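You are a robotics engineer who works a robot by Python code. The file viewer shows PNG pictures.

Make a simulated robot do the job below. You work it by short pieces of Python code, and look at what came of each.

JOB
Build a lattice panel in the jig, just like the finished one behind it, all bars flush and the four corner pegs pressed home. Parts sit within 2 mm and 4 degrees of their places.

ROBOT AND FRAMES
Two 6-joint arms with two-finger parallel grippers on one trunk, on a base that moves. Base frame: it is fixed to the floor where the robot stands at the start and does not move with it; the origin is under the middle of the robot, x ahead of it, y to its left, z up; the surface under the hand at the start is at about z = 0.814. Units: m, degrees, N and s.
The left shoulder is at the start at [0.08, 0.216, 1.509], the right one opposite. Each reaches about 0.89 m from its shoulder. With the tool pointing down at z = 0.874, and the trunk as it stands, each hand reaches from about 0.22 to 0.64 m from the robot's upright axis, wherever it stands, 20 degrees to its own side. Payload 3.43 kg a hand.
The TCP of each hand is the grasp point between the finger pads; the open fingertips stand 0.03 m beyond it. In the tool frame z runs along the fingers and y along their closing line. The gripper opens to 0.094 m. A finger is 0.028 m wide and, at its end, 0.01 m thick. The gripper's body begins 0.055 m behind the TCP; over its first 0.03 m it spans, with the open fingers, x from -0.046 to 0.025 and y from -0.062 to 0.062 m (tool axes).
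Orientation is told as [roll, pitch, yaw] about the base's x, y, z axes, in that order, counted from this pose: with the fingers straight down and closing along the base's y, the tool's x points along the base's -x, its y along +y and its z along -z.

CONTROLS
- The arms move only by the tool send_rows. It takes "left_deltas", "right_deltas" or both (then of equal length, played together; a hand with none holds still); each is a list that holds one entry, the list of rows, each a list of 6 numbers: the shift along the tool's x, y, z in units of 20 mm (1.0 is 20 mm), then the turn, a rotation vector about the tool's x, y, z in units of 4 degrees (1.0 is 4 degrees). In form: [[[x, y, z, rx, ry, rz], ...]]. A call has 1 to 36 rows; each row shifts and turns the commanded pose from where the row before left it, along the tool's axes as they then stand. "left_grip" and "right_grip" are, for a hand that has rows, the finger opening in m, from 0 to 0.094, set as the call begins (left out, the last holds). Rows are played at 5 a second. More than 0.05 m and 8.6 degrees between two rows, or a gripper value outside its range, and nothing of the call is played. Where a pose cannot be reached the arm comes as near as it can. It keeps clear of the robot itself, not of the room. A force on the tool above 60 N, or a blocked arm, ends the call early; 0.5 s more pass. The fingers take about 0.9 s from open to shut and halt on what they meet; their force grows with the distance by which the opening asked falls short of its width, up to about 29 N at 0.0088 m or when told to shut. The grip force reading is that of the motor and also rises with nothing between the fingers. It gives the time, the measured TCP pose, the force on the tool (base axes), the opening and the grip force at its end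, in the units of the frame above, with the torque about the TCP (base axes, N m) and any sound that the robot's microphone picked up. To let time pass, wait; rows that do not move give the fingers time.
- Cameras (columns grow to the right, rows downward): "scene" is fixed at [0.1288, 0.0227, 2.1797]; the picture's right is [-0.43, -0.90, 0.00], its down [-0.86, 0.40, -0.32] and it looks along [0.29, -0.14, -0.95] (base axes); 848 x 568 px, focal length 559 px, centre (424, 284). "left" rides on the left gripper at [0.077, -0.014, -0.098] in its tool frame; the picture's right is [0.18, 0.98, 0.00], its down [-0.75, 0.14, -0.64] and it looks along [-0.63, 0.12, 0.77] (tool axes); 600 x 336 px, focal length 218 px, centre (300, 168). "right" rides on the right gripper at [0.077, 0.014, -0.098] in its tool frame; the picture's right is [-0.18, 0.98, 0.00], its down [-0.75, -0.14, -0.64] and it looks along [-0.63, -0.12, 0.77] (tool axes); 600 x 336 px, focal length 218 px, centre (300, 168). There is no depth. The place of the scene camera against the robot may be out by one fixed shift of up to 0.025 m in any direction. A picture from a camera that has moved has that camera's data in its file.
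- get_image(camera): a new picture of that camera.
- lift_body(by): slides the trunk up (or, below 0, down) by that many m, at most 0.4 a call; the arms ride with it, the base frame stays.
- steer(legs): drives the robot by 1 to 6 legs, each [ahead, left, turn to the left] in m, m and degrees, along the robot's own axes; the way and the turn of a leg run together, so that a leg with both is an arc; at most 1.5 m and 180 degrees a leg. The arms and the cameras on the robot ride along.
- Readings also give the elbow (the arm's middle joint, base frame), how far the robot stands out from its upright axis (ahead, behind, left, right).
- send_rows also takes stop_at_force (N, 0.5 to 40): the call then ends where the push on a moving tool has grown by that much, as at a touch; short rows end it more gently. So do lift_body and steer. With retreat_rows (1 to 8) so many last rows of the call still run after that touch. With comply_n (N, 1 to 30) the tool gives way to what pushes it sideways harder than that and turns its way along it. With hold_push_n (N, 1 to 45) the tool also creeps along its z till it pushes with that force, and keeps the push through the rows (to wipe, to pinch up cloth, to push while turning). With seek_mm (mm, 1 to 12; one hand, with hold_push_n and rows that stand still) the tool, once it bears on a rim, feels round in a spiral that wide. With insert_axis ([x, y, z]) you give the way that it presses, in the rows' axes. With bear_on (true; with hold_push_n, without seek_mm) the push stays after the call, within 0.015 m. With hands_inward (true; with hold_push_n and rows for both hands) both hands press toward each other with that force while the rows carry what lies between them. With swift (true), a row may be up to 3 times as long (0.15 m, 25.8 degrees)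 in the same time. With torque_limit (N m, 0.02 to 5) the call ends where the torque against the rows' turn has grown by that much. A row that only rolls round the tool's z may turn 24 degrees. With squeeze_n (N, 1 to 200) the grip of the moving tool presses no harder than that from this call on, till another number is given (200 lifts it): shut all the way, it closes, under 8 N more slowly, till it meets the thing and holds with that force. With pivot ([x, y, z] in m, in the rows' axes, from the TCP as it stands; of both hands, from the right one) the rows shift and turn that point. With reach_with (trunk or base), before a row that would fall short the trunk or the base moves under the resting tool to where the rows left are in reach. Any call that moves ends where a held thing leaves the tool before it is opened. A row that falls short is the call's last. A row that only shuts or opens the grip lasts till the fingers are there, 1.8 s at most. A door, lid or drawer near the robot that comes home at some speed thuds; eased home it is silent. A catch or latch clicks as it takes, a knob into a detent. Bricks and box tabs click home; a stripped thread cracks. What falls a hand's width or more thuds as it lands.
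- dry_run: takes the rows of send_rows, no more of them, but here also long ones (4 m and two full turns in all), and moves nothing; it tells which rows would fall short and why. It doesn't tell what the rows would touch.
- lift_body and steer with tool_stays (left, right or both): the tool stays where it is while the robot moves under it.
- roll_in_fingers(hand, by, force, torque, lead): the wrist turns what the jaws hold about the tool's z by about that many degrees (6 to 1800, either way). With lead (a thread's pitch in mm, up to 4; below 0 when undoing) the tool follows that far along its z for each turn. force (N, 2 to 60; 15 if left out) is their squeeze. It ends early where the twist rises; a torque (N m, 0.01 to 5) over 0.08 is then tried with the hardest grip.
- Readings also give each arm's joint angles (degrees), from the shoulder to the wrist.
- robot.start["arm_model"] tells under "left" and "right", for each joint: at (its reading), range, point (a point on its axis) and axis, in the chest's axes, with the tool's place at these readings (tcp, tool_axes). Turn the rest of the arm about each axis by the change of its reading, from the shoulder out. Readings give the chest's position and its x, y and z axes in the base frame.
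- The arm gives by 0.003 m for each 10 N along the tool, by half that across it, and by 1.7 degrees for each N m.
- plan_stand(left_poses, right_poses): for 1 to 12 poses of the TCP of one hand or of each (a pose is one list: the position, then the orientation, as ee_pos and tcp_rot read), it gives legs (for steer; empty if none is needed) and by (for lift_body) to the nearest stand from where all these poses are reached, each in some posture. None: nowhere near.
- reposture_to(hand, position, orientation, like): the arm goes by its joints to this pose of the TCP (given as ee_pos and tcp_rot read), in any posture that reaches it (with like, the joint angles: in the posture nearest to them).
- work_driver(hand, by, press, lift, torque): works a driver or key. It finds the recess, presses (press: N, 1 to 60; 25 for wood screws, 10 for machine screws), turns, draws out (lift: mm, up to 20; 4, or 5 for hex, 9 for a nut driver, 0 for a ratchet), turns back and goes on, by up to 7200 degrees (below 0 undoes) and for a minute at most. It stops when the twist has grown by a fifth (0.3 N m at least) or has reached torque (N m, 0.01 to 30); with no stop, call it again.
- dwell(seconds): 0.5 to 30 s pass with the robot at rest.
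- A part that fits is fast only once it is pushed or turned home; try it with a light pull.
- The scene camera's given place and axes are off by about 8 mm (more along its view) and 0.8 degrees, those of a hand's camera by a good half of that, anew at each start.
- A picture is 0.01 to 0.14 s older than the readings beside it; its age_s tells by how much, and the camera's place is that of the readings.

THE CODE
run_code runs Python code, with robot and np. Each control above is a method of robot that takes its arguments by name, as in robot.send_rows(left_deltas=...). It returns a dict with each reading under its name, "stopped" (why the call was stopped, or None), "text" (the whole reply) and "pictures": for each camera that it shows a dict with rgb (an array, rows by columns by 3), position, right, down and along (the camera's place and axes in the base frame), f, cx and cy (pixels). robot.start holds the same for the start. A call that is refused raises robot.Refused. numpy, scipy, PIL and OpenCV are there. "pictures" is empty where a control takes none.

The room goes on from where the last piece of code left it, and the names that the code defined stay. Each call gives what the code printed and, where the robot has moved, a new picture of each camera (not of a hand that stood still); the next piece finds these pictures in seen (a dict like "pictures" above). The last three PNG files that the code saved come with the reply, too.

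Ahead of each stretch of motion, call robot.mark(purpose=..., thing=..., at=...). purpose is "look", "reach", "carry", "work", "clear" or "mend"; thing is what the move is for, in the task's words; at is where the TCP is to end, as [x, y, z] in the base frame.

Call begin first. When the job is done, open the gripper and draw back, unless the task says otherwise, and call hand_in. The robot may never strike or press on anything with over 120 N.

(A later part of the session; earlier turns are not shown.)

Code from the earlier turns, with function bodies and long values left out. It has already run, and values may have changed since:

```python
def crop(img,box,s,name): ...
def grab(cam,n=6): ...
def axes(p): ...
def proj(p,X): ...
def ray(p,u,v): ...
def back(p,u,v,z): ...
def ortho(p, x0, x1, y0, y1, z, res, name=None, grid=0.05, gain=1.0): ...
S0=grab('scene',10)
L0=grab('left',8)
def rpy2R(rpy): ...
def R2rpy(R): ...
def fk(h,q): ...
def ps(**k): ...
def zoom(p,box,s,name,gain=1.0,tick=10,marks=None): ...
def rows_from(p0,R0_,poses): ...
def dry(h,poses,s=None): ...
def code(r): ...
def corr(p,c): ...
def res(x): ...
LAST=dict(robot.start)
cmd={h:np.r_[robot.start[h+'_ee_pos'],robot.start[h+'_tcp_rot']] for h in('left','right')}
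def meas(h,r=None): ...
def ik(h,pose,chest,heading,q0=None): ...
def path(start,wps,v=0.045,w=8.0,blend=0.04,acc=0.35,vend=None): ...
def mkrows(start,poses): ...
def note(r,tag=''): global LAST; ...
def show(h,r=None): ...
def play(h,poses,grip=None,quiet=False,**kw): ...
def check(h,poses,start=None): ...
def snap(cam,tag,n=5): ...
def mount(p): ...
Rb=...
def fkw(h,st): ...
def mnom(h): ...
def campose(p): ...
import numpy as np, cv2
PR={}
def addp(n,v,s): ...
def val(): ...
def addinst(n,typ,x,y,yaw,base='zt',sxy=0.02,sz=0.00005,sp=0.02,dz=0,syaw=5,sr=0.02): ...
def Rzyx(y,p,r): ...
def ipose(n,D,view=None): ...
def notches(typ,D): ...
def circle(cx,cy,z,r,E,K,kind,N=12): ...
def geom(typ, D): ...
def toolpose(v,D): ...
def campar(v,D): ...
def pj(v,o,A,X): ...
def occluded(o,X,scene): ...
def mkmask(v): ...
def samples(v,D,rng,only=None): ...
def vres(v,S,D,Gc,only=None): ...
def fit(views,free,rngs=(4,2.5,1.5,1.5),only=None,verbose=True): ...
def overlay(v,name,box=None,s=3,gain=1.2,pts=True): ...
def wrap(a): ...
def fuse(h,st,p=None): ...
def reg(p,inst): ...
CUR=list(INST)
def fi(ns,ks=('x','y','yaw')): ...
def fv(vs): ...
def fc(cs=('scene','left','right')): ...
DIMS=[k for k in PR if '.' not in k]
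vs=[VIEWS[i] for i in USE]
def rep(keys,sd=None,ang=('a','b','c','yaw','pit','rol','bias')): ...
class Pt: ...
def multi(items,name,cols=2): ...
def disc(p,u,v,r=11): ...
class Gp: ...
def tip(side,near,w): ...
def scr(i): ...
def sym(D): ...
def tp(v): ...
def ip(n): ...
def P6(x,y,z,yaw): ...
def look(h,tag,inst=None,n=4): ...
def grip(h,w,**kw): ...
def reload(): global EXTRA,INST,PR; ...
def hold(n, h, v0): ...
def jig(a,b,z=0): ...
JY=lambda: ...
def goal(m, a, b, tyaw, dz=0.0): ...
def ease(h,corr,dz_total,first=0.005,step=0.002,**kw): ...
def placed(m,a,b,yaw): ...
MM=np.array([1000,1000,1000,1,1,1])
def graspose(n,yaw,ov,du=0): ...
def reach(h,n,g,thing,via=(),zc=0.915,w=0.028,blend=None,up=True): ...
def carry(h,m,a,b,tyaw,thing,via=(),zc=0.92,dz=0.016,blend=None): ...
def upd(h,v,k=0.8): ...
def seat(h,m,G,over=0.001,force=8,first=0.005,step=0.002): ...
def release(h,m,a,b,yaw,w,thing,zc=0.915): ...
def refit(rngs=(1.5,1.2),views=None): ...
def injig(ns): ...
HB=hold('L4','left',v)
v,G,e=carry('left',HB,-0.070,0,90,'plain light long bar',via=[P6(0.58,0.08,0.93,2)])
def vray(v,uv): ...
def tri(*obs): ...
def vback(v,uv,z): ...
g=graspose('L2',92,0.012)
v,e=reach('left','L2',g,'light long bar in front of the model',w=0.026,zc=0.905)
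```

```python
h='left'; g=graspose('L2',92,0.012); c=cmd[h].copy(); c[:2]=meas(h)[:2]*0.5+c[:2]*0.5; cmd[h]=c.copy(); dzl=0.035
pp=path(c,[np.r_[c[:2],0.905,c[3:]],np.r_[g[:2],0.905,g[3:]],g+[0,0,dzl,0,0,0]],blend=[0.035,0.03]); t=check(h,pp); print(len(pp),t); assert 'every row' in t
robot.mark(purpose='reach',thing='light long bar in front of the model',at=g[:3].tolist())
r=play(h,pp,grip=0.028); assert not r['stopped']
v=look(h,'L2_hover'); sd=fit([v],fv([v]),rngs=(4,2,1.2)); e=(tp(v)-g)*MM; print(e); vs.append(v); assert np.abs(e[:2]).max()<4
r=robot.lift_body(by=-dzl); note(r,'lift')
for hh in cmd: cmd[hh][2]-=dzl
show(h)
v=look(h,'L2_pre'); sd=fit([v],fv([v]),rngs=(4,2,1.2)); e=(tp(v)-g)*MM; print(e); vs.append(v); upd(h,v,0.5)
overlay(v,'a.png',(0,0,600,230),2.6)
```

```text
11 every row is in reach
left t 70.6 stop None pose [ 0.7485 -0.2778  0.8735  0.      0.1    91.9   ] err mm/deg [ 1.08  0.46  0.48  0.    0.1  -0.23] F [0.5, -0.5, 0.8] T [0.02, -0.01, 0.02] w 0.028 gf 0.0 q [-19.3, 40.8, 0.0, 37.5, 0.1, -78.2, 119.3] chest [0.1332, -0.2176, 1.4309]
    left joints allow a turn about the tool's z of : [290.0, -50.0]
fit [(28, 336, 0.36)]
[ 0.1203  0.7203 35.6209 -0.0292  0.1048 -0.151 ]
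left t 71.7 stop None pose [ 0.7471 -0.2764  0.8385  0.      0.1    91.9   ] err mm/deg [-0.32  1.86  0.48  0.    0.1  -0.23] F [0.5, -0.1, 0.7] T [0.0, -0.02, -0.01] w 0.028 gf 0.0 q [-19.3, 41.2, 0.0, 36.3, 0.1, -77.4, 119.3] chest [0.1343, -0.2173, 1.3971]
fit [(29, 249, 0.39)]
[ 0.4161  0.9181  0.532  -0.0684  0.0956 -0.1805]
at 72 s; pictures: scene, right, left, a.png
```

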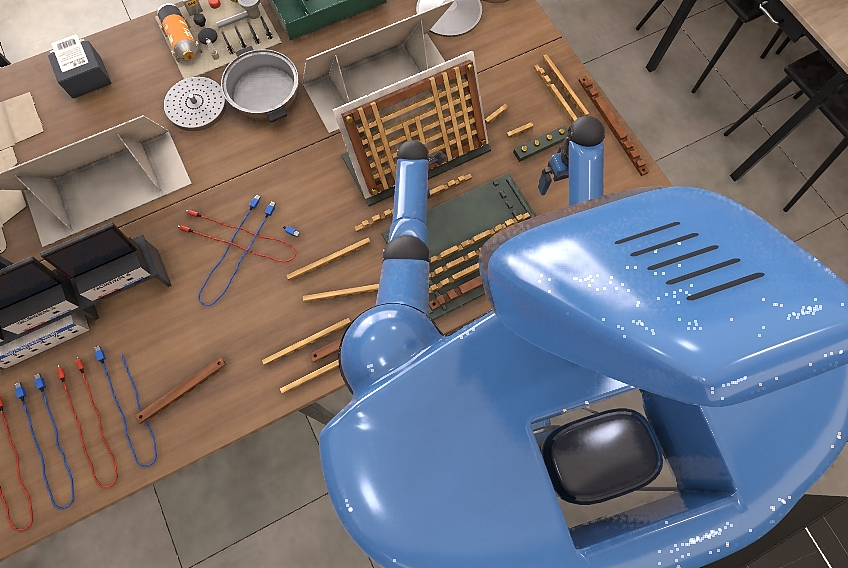

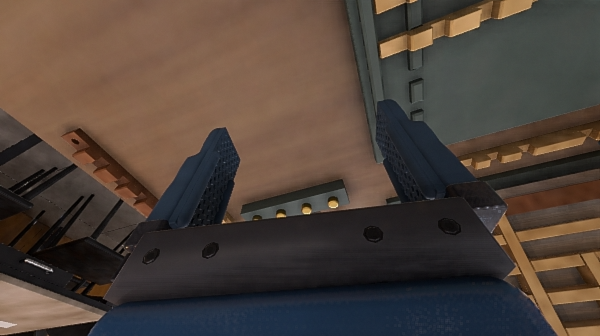

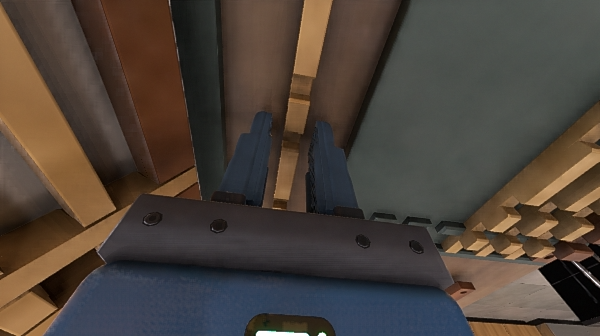

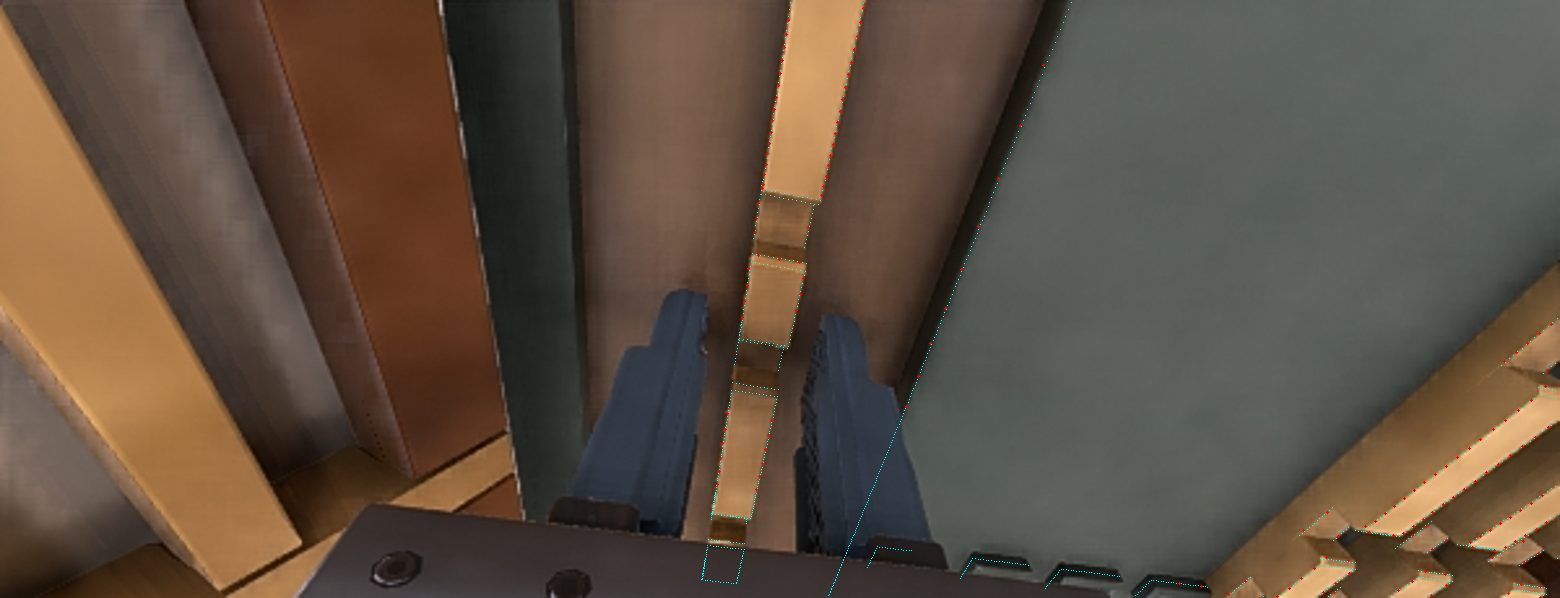

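```python
r=grip('left',0.0); HB=hold('L2','left',v); PR[HB+'.z'][2]=0.00025
v,G,e=carry('left',HB,0.035,0,-90,'light long bar with middle notches',zc=0.91,via=[P6(0.65,-0.30,0.912,70),P6(0.595,-0.335,0.912,0)],blend=[0.035,0.08,0.15,0.028])
overlay(v,'a.png',(0,0,600,230),2.6)
```

```text
left t 72.5 stop None pose [ 0.7471 -0.2764  0.838   0.      0.1    91.9   ] err mm/deg [-0.52  1.4  -0.28  0.03  0.05 -0.14] F [-0.6, 0.4, 0.0] T [0.09, 0.02, 0.03] w 0.0116 gf 28.9 q [-19.3, 41.1, 0.0, 36.4, 0.1, -77.4, 119.3] chest [0.1348, -0.2174, 1.3971]
    left_mean force : [0.22, -0.01, 0.3]
    right_mean force : [0.02, 0.16, 0.39]
    left joints allow a turn about the tool's z of : [290.0, -50.0]
held L2 offset mm [ -0.8392   0.4931 -38.5329]
28 every row is in reach
left t 78.6 stop None pose [  0.6023  -0.3639   0.8682   0.       0.2    -87.8   ] err mm/deg [-0.88 -2.   -0.24  0.    0.2   0.2 ] F [-0.5, 0.5, -0.7] T [-0.02, 0.0, 0.03] w 0.0116 gf 29.4 q [-36.1, 23.9, 0.0, 71.5, -0.1, -95.5, -43.6] chest [0.1333, -0.2173, 1.3977]
    left joints allow a turn about the tool's z of : [120.0, -210.0]
fit [(30, 313, 0.23)]
L2h.x -0.63~0.23; L2h.y -0.07~0.12; L2h.z -38.38~0.24; L2h.yaw 180.13~0.09; L2h.pit -0.12~0.28; L2h.rol -0.06~0.27
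v30.x 0.12~0.04; v30.y 0.22~0.10; v30.z -1.13~0.08; v30.a -0.01~0.04; v30.b -0.03~0.03; v30.c 0.00~0.03
off goal [-1.0759 -1.0719 15.6253  0.0231  0.1688  0.3501] [-1.1948 -1.2908 16.7549 -0.0099  0.1803  0.3477] cmd [-0.066  -0.2099 16.1552  0.      0.      0.1285]
at 79 s; pictures: scene, left, a.png
```

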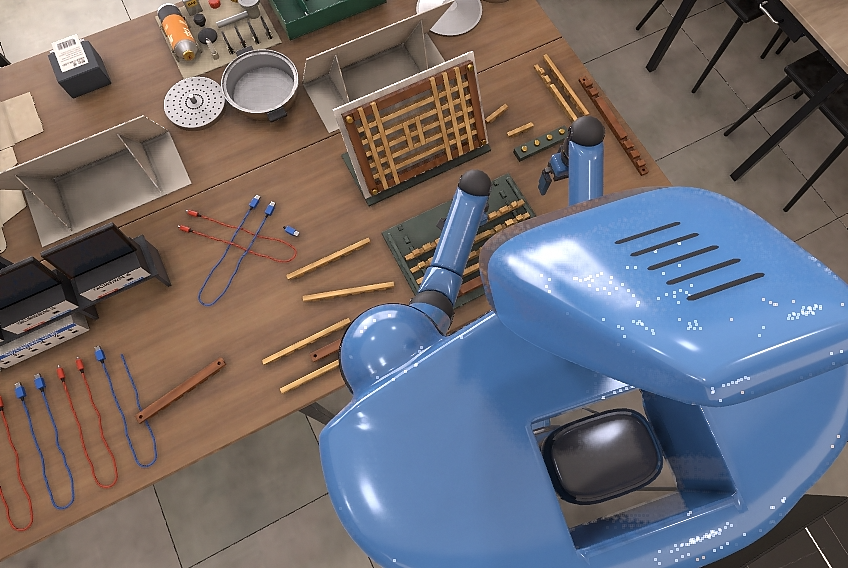

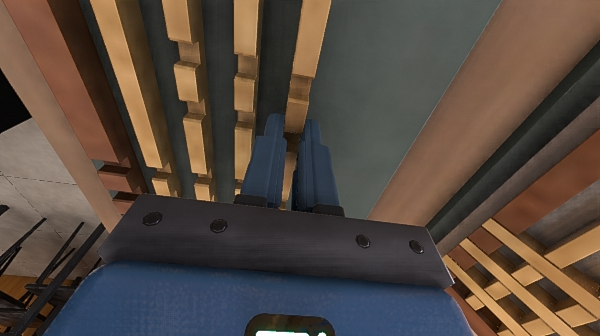

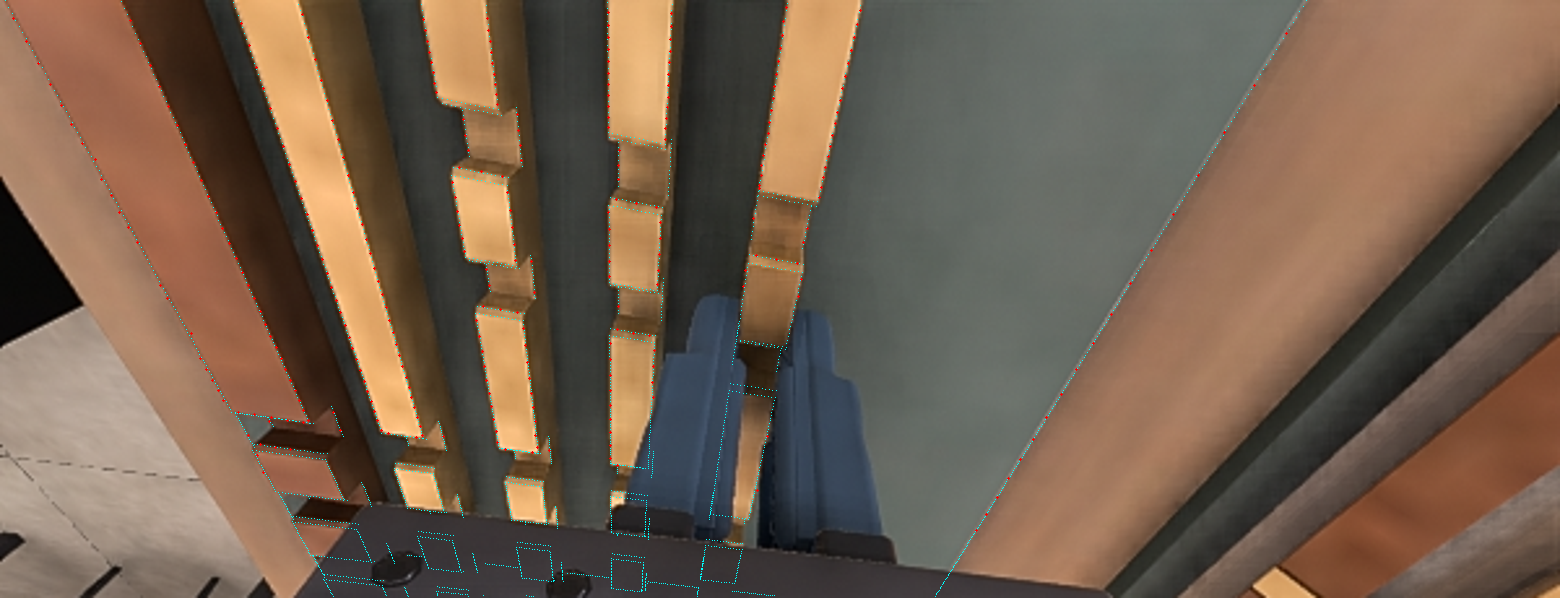

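```python
r,v,e=seat('left',HB,G,first=0.004)
vr=look('right','L2_down',CUR); sd=fit([vr],fv([vr]),rngs=(3,1.5,1.2)); rep(fv([vr])); zoom(vr,(330,0,600,130),5.5,'a.png',1.4)
```

```text
left t 81.0 stop None pose [  0.6045  -0.3624   0.8522  -0.1      0.3    -88.1   ] err mm/deg [ 1.25 -0.71  0.92 -0.1   0.3   0.03] F [0.6, 1.0, 0.1] T [-0.03, -0.01, 0.11] w 0.0116 gf 29.1 q [-35.9, 24.1, 0.0, 68.4, -0.1, -92.6, -44.1] chest [0.1333, -0.2171, 1.3977]
    left_mean force : [-0.18, -0.29, -0.41]
    right_mean force : [0.03, -0.23, -0.04]
    left joints allow a turn about the tool's z of : [120.0, -210.0]
fit [(31, 306, 0.28)]
L2h.x -0.68; L2h.y -0.06; L2h.z -38.40; L2h.yaw 180.11; L2h.pit -0.10; L2h.rol -0.04
off goal [ 0.0303  0.0428  0.0414 -0.0225  0.1714  0.0345] [ 0.6376 -0.2896  0.7313 -0.0507  0.1863  0.0532]
part in jig frame mm [35.0321  0.2031  0.0169]
fit [(32, 163, 0.27)]
v32.x -0.14; v32.y 0.50; v32.z -0.10; v32.a 0.03; v32.b -0.02; v32.c 0.01
at 81 s; pictures: scene, left, a.png
```

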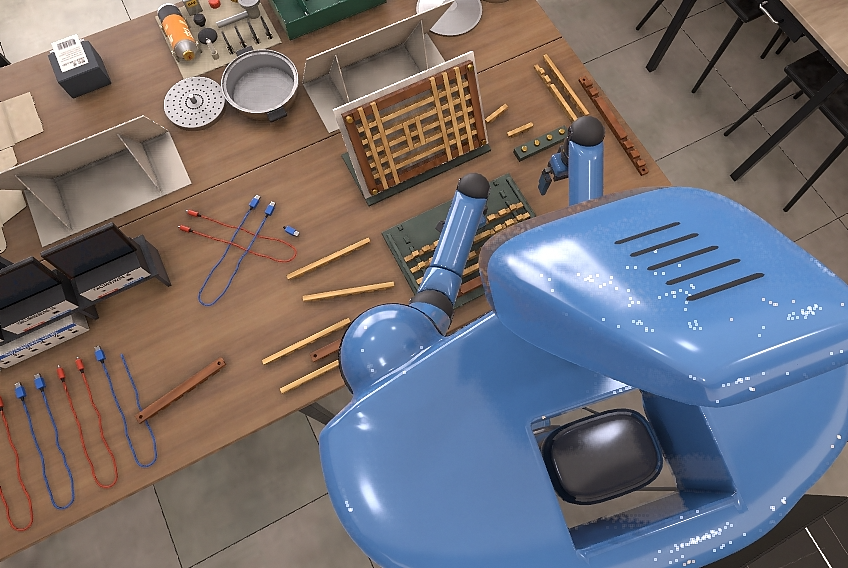

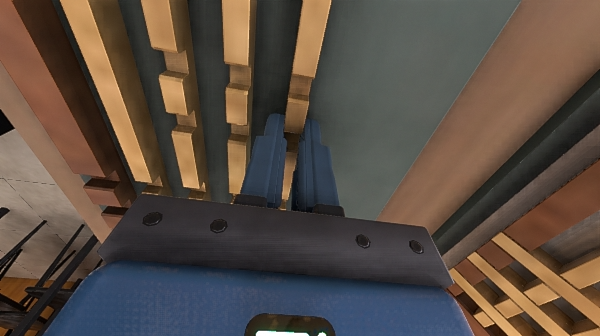

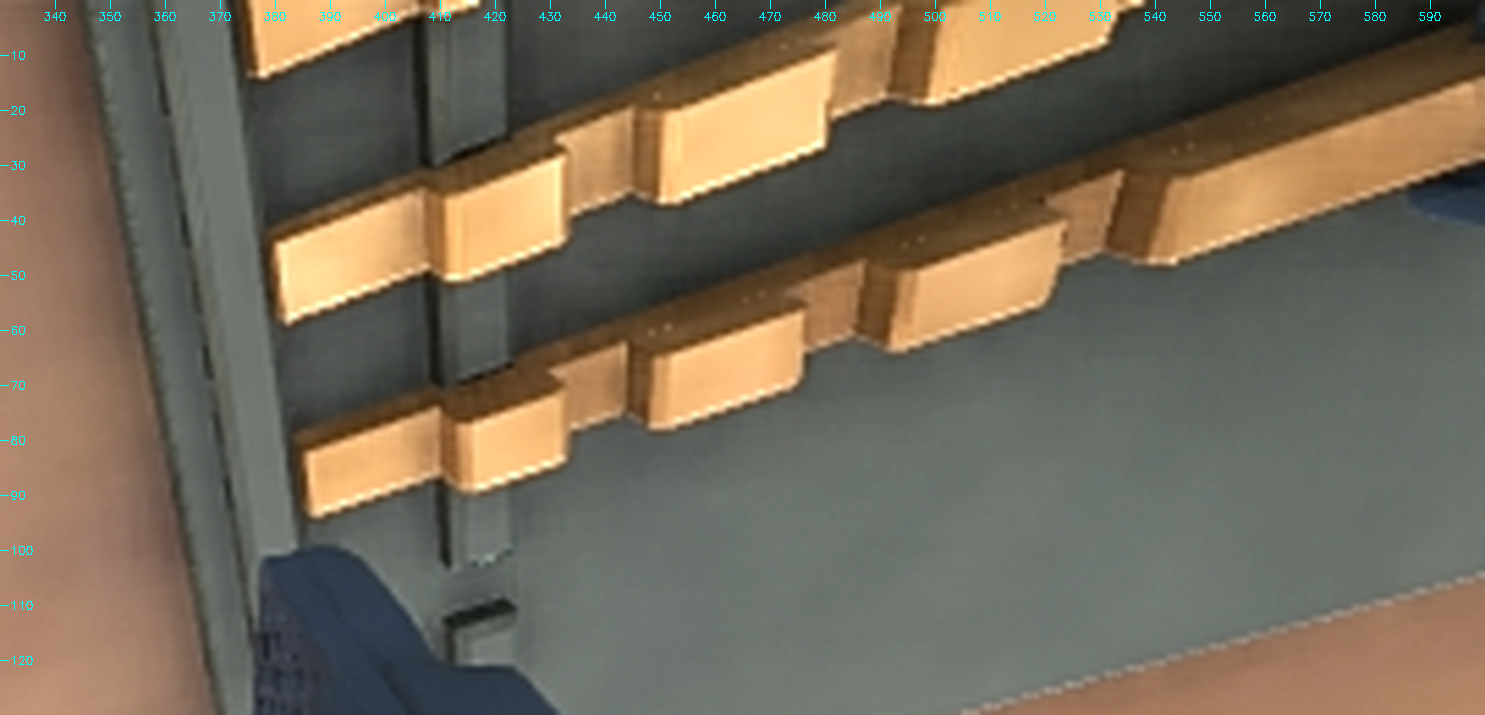

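```python
vs.append(vr); vr['inst']=list(CUR)
upd('left',v,0.5)
robot.mark(purpose='clear',thing='light long bar with middle notches',at=[0.58,0.083,0.925])
grip('left',0.028); placed(HB,0.035,0,90)
c=cmd['left'].copy(); pp=path(c,[np.r_[c[:2],0.915,c[3:]],P6(0.58,0.083,0.925,-88)],blend=0.04); t=check('left',pp); print(t); assert 'every row' in t
r=play('left',pp); assert not r['stopped']
v=look('left','park1'); sd=fit([v],fv([v]),rngs=(4,2,1.2)); vs.append(v); upd('left',v)
s_=look('scene','five'); vr=look('right','five'); vs+= [s_,vr]
def base():
    a=np.array(LAST['chest axes']); return np.array([*LAST['chest position'][:2],np.degrees(np.arctan2(a[0][1],a[0][0]))])
def legto(x,y,hd):
    b=base(); th=hd-b[2]; d=Rzyx(-(b[2]+th/2),0,0)[:2,:2]@(np.array([x,y])-b[:2])/np.sinc(th/360); return [float(d[0]),float(d[1]),float(th)]
print(base(),legto(0.215,-0.51,18))
def drive(x,y,hd,**kw):
    b0=base(); r=robot.steer(legs=[legto(x,y,hd)],**kw); note(r,'steer'); print(r['stopped'],base(),r['stands out'])
    for h in cmd:
        m=fuse(h,r); m[5]=cmd[h][5]+base()[2]-b0[2]+wrap(m[5]-cmd[h][5]-base()[2]+b0[2]); cmd[h]=m; show(h)
    return r
robot.mark(purpose='reach',thing='plain light long bar (right)',at=[0.828,-0.814,0.838])
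r=drive(0.215,-0.51,18)
```

```text
left t 81.8 stop None pose [  0.6048  -0.3626   0.8518  -0.1      0.3    -88.1   ] err mm/deg [ 1.54 -0.93 -0.   -0.09  0.21  0.01] F [0.2, 0.5, 0.6] T [-0.02, -0.01, -0.02] w 0.0285 gf 0.1 q [-35.9, 24.1, 0.0, 68.2, -0.1, -92.5, -44.2] chest [0.1333, -0.2173, 1.3977]
    left_mean force : [-0.43, 0.3, 0.03]
    right_mean force : [0.02, 0.05, 0.35]
    left joints allow a turn about the tool's z of : [120.0, -210.0]
every row is in reach
left t 85.0 stop None pose [  0.5821   0.0871   0.9264  -0.1     -0.3    -88.2   ] err mm/deg [ 2.1  4.1  1.4 -0.1 -0.3 -0.2] F [0.1, 0.2, -0.8] T [0.0, 0.0, 0.01] w 0.0285 gf 0.1 q [24.8, 2.0, 0.0, 111.8, 0.2, -113.9, -104.8] chest [0.1333, -0.217, 1.3977]
    left joints allow a turn about the tool's z of : [60.0, -270.0]
fit [(33, 227, 0.15)]
[ 0.1333 -0.217  -8.0823] [0.056554251149529985, -0.3015625750311418, 26.082297138610976]
None [ 0.2162 -0.507  17.8117] [0.548, 0.41, 0.464, 0.398]
left t 87.6 stop None pose [  0.4882  -0.0374   0.9255  -0.1     -0.1    -62.3   ] err mm/deg [ 0.54  0.34 -0.62 -0.02  0.01 -0.02] F [0.8, -0.8, -0.3] T [0.04, -0.02, 0.0] w 0.0285 gf 0.0 q [24.7, 1.9, 0.0, 111.9, 0.2, -113.9, -104.7] chest [0.2162, -0.507, 1.3979]
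right t 87.6 stop None pose [ 0.7935 -0.6718  0.9434  0.1     0.1    17.8   ] err mm/deg [ 0.3   0.55 -0.71  0.02  0.04 -0.01] F [-0.5, -0.8, -0.3] T [0.0, 0.03, 0.01] w 0.0941 gf 0.0 q [15.9, 15.0, 0.0, 98.5, 0.0, -113.5, -15.9] chest [0.2162, -0.507, 1.3979]
at 88 s; pictures: scene, right, left
```

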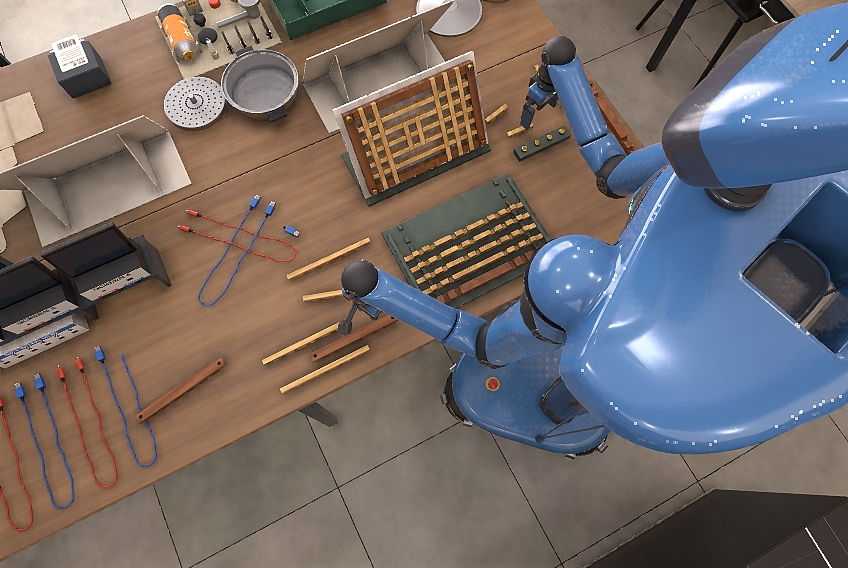

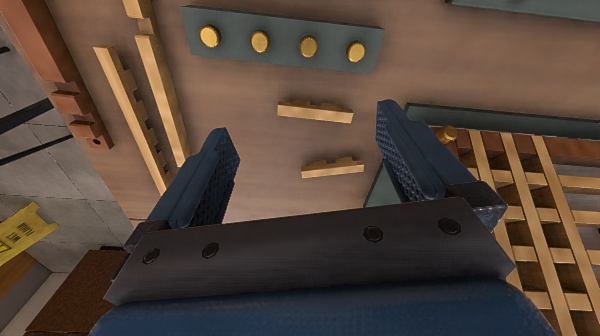

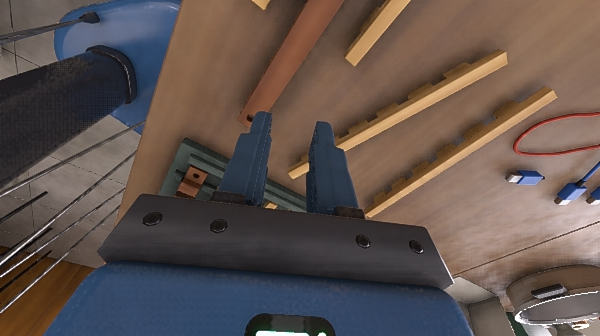

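```python
vr=look('right','stand2',n=6); vl=look('left','stand2'); s_=look('scene','stand2',n=6)
sd=fit([vr,vl],fv([vr,vl]),rngs=(5,3,1.5)); vs+=[vr,vl,s_]
sd=refit((2,1.5,1.2)); rep(DIMS,sd); rep(fc(),sd); rep(fi(['J','L5','BB','C5','S1','S2']),sd); rep(fv([vr,vl])); injig([n for n in CUR if n.endswith('j')])
overlay(vr,'a.png',(0,0,420,220),3.6); zoom(vr,(175,0,395,190),6,'b.png',1.6); overlay(s_,'c.png',(370,165,570,325),7,pts=False)
```

```text
fit [(36, 249, 0.17), (37, 235, 0.14)]
refit 15s
zt 800.05~0.08; zj 813.85~0.08; H 20.40~0.05; w 12.07~0.03; W 21.80~0.04; Lb 359.72~0.15; Lc 237.59~0.11; Ls 81.65~0.30; nw 12.81~0.08; ch 1.38~0.07; lap 22.44~0.10; rh 4.11~0.03; n1 134.00~0.11; n2 99.06~0.11; n3 35.02~0.09; n4 0.01~0.11; n5 -64.01~0.09; n6 -98.87~0.11; n7 -133.85~0.14; p 35.04~0.08; Jx 278.92~0.15; Jy 398.50~0.20; jg 12.35~0.33; jt 12.21~0.65; jc 149.07~0.09; jw 11.75~0.29; jh 7.43~0.53; si 180.75~0.25; so 192.17~0.18; sl 249.62~1.36; sh 7.27~0.62; ph 12.00~4.00; pr 6.00~2.00
scene.x -27.28~1.26; scene.y -3.45~0.84; scene.z 23.46~0.61; scene.a 0.24~0.04; scene.b -0.77~0.04; scene.c -0.05~0.01; scene.bias 0.06~0.01; left.x 3.66~0.11; left.y 6.17~0.07; left.z -3.46~0.13; left.a 0.41~0.02; left.b 0.24~0.02; left.c -0.03~0.02; left.bias 0.10~0.02; right.x -2.75~0.14; right.y -2.14~0.11; right.z 2.09~0.14; right.a -0.08~0.03; right.b -0.03~0.03; right.c 0.20~0.02; right.bias 0.11~0.02
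J.x 568.17~0.11; J.y -362.42~0.11; J.yaw 2.01~0.03; L5.x 827.97~0.28; L5.y -813.84~0.27; L5.yaw 1.60~0.06; BB.x 730.51~0.24; BB.y -912.58~0.32; BB.yaw -0.62~0.05; C5.x 903.47~0.29; C5.y -850.80~0.32; C5.yaw 2.08~0.10; S1.x 823.60~0.21; S1.y -652.45~0.27; S1.yaw 90.62~0.21; S2.x 901.36~0.26; S2.y -615.90~0.31; S2.yaw 105.84~0.30
v36.x -0.01; v36.y 0.42; v36.z -0.22; v36.a 0.00; v36.b 0.02; v36.c 0.01; v37.x -0.23; v37.y 0.84; v37.z 0.03; v37.a 0.00; v37.b 0.02; v37.c 0.05
   BAj [-107.83    0.2     0.19] yaw 90.04 pit -0.02 rol -0.08
   L1j [-34.84   0.35   0.2 ] yaw 89.98 pit -0.00 rol -0.09
   L3j [ 0.15 -0.22  0.26] yaw 89.99 pit -0.01 rol 0.01
   L4j [-69.9    0.23   0.17] yaw 89.96 pit -0.02 rol 0.09
   L2j [35.16  0.08  0.35] yaw 90.01 pit -0.00 rol -0.06
at 88 s; pictures: a.png, b.png, c.png
```

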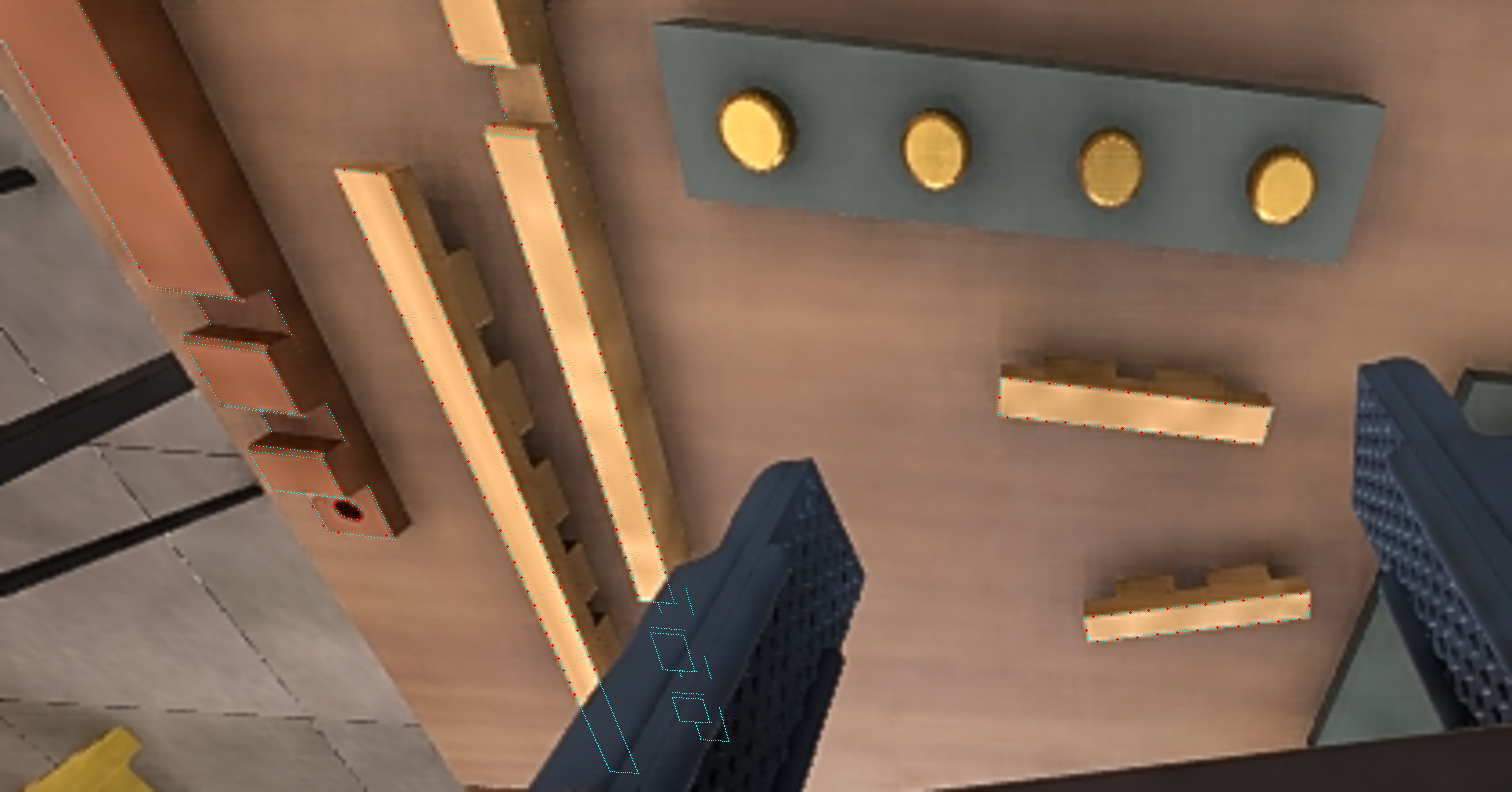

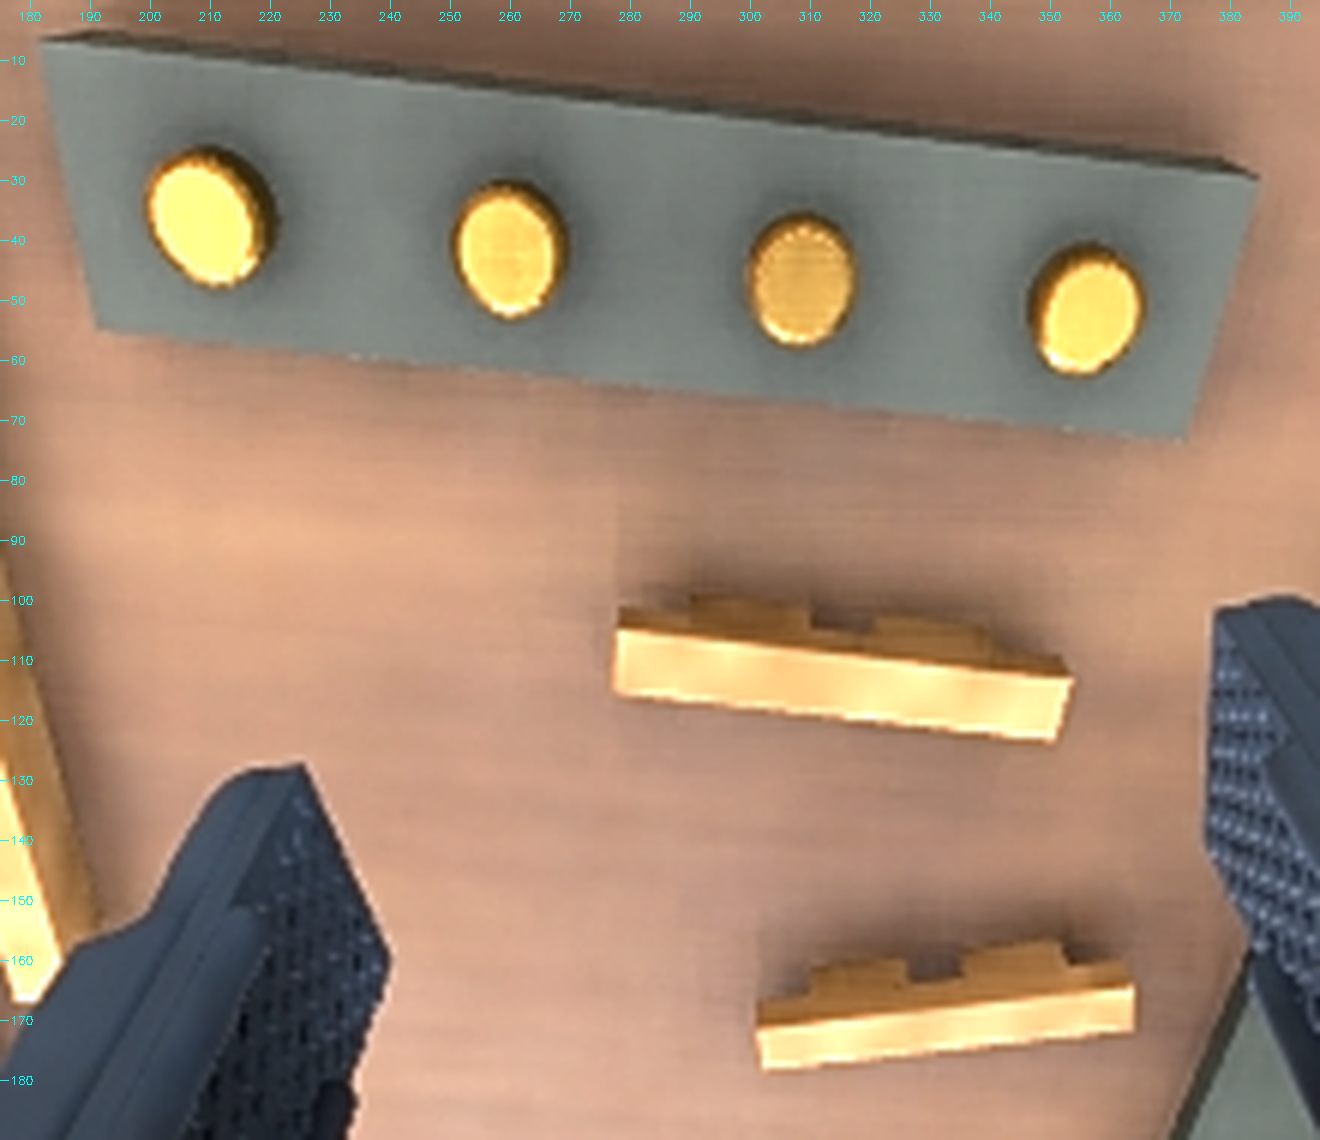

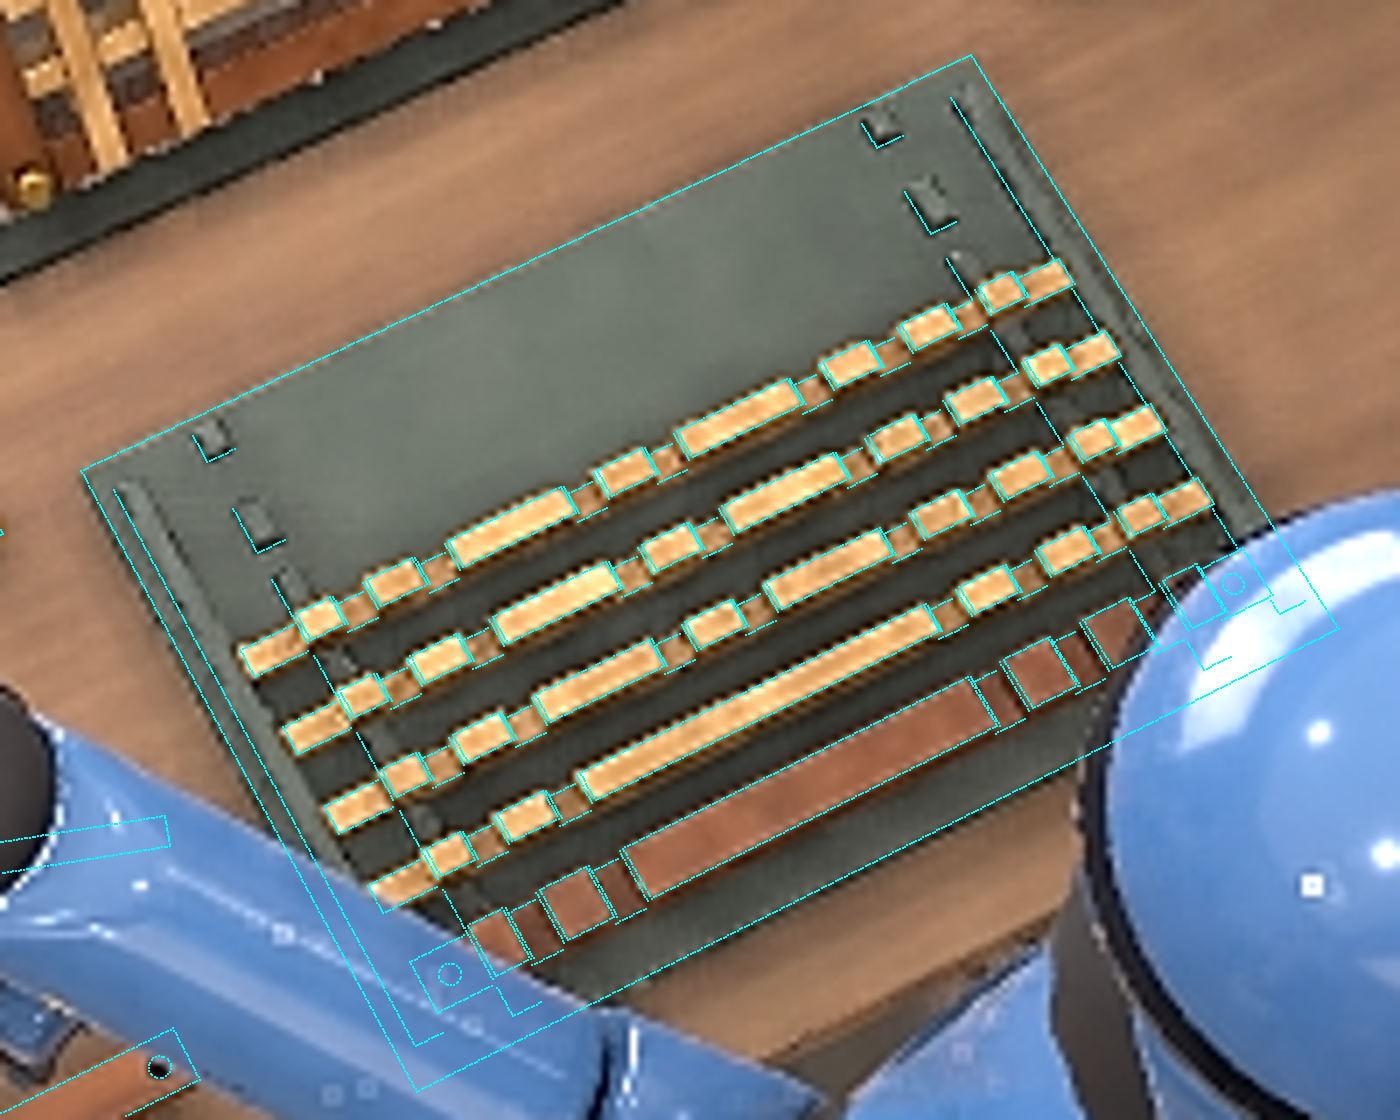

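```python
def clear_model(pp,half,z_off=0.038):
    # least distance of a held bar from the leaning model (front face plane, its width)
    best=9
    for p in pp:
        u=np.array([np.cos(np.radians(p[5])),np.sin(np.radians(p[5]))])
        for s in np.linspace(-half,half,13):
            q=p[:2]+s*u; z=p[2]-z_off; xf=0.80+(z-0.837)*0.577-0.035*(q[1]+0.18)-0.008
            dx=max(xf-q[0],0); dy=max(-0.552-q[1],q[1]+0.15,0); best=min(best,np.hypot(dx,dy))
    return best
h='right'; upd(h,vr,0.8)
g=graspose('L5',0,0.012)
via=[P6(0.63,-0.68,0.912,45)]
print('model clearance',clear_model(path(g,[np.r_[g[:2],0.91,g[3:]]]+via+[P6(0.638,-0.36,0.91,92),P6(0.638,-0.36,0.868,92)],blend=[0.035,0.12,0.028]),0.18))
v,e=reach(h,'L5',g,'plain light long bar (right)',zc=0.90,w=0.028,up=False,blend=[0.04])
overlay(v,'a.png',(0,0,600,230),2.6)
```

```text
model clearance 0.03352297110103168
8 every row is in reach
right t 89.6 stop None pose [ 0.8291 -0.812   0.8371  0.     -0.1     1.7   ] err mm/deg [ 1.13  1.84 -0.95  0.   -0.1   0.1 ] F [-0.6, -0.4, 0.4] T [0.0, -0.01, 0.0] w 0.0286 gf 0.1 q [33.0, 21.8, 0.0, 69.1, 0.0, -90.9, -16.9] chest [0.2153, -0.5047, 1.3973]
    right joints allow a turn about the tool's z of : [180.0, -150.0]
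fit [(39, 222, 0.25)]
off grasp [ 0.4907  1.1645 -0.3025  0.0366 -0.0292  0.1703] [ 0.1542  1.0899 -0.5227  0.0023 -0.0272  0.1193]
at 90 s; pictures: scene, right, a.png
```

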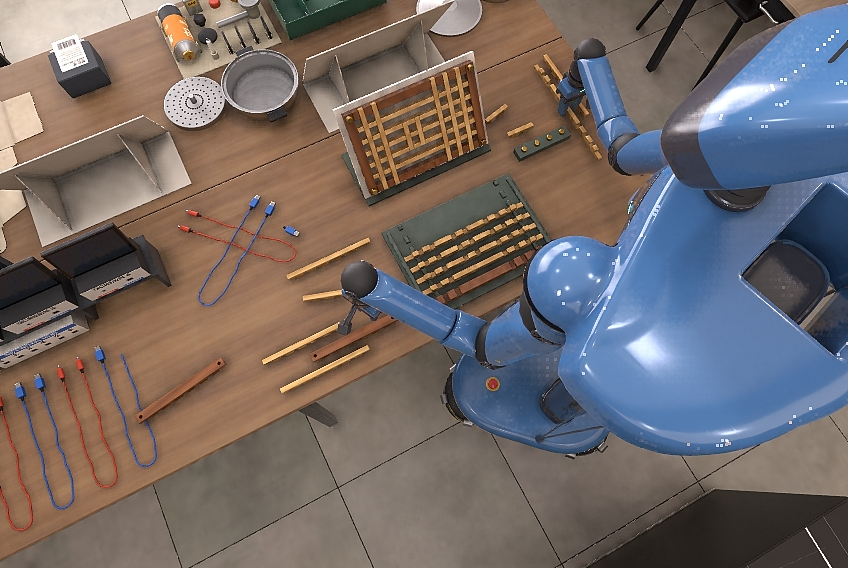

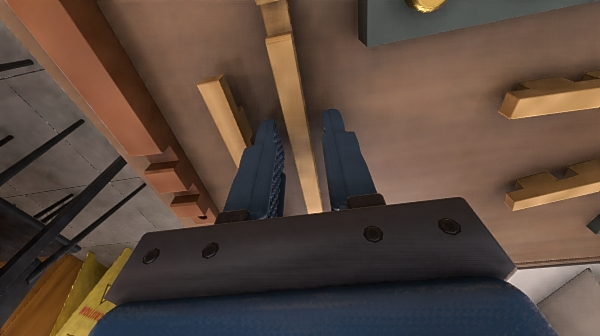

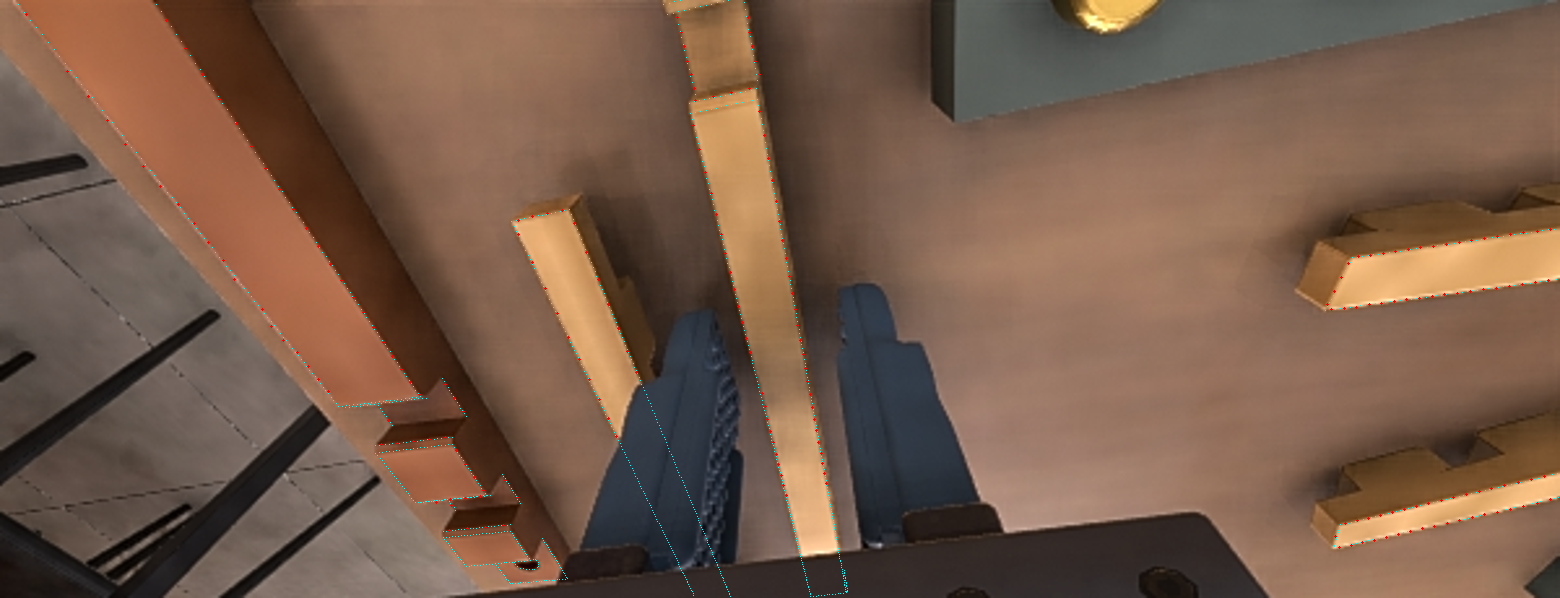

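```python
r=grip(h,0.0); HB=hold('L5',h,v); PR[HB+'.z'][2]=0.00025
via=[P6(0.62,-0.69,0.912,50)]
v,G,e=carry(h,HB,0.070,0,90,'plain light long bar (right)',zc=0.91,via=via,blend=[0.035,0.12,0.028])
overlay(v,'a.png',(0,0,600,230),2.6)
```

```text
right t 90.3 stop None pose [ 0.8292 -0.812   0.8374  0.     -0.1     1.7   ] err mm/deg [ 0.83  0.91 -0.41 -0.03 -0.08 -0.03] F [-0.4, 0.0, -0.1] T [0.02, 0.01, -0.02] w 0.0113 gf 28.5 q [33.0, 21.9, 0.0, 69.1, 0.0, -90.9, -16.9] chest [0.2153, -0.5046, 1.3973]
    left_mean force : [0.25, 0.04, 0.11]
    right_mean force : [-0.13, 0.19, 0.05]
    right joints allow a turn about the tool's z of : [180.0, -150.0]
held L5 offset mm [ -0.5456  -1.1729 -37.6965]
18 every row is in reach
right t 94.5 stop None pose [ 0.6394 -0.358   0.8667  0.      0.1    91.8   ] err mm/deg [ 1.3   1.41 -0.84  0.    0.1  -0.21] F [-0.9, 0.3, -0.4] T [-0.02, 0.01, 0.0] w 0.0113 gf 28.9 q [-31.5, 12.2, 0.0, 88.4, -0.1, -100.6, -42.5] chest [0.2153, -0.5043, 1.3973]
    right joints allow a turn about the tool's z of : [210.0, -130.0]
fit [(40, 350, 0.14)]
L5h.x -0.78~0.16; L5h.y -0.04~0.11; L5h.z -37.67~0.24; L5h.yaw -0.10~0.09; L5h.pit -0.03~0.28; L5h.rol 0.10~0.26
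v40.x -0.56~0.04; v40.y -0.20~0.09; v40.z -0.26~0.09; v40.a 0.05~0.03; v40.b 0.00~0.03; v40.c 0.03~0.03
off goal [ 1.0345  1.2931 15.6574 -0.0209  0.0124 -0.2861] [ 1.5991  1.4964 15.9165 -0.0242  0.0628 -0.3183] cmd [ 0.0528 -0.2312 16.0307  0.      0.     -0.1039]
at 95 s; pictures: scene, right, a.png
```

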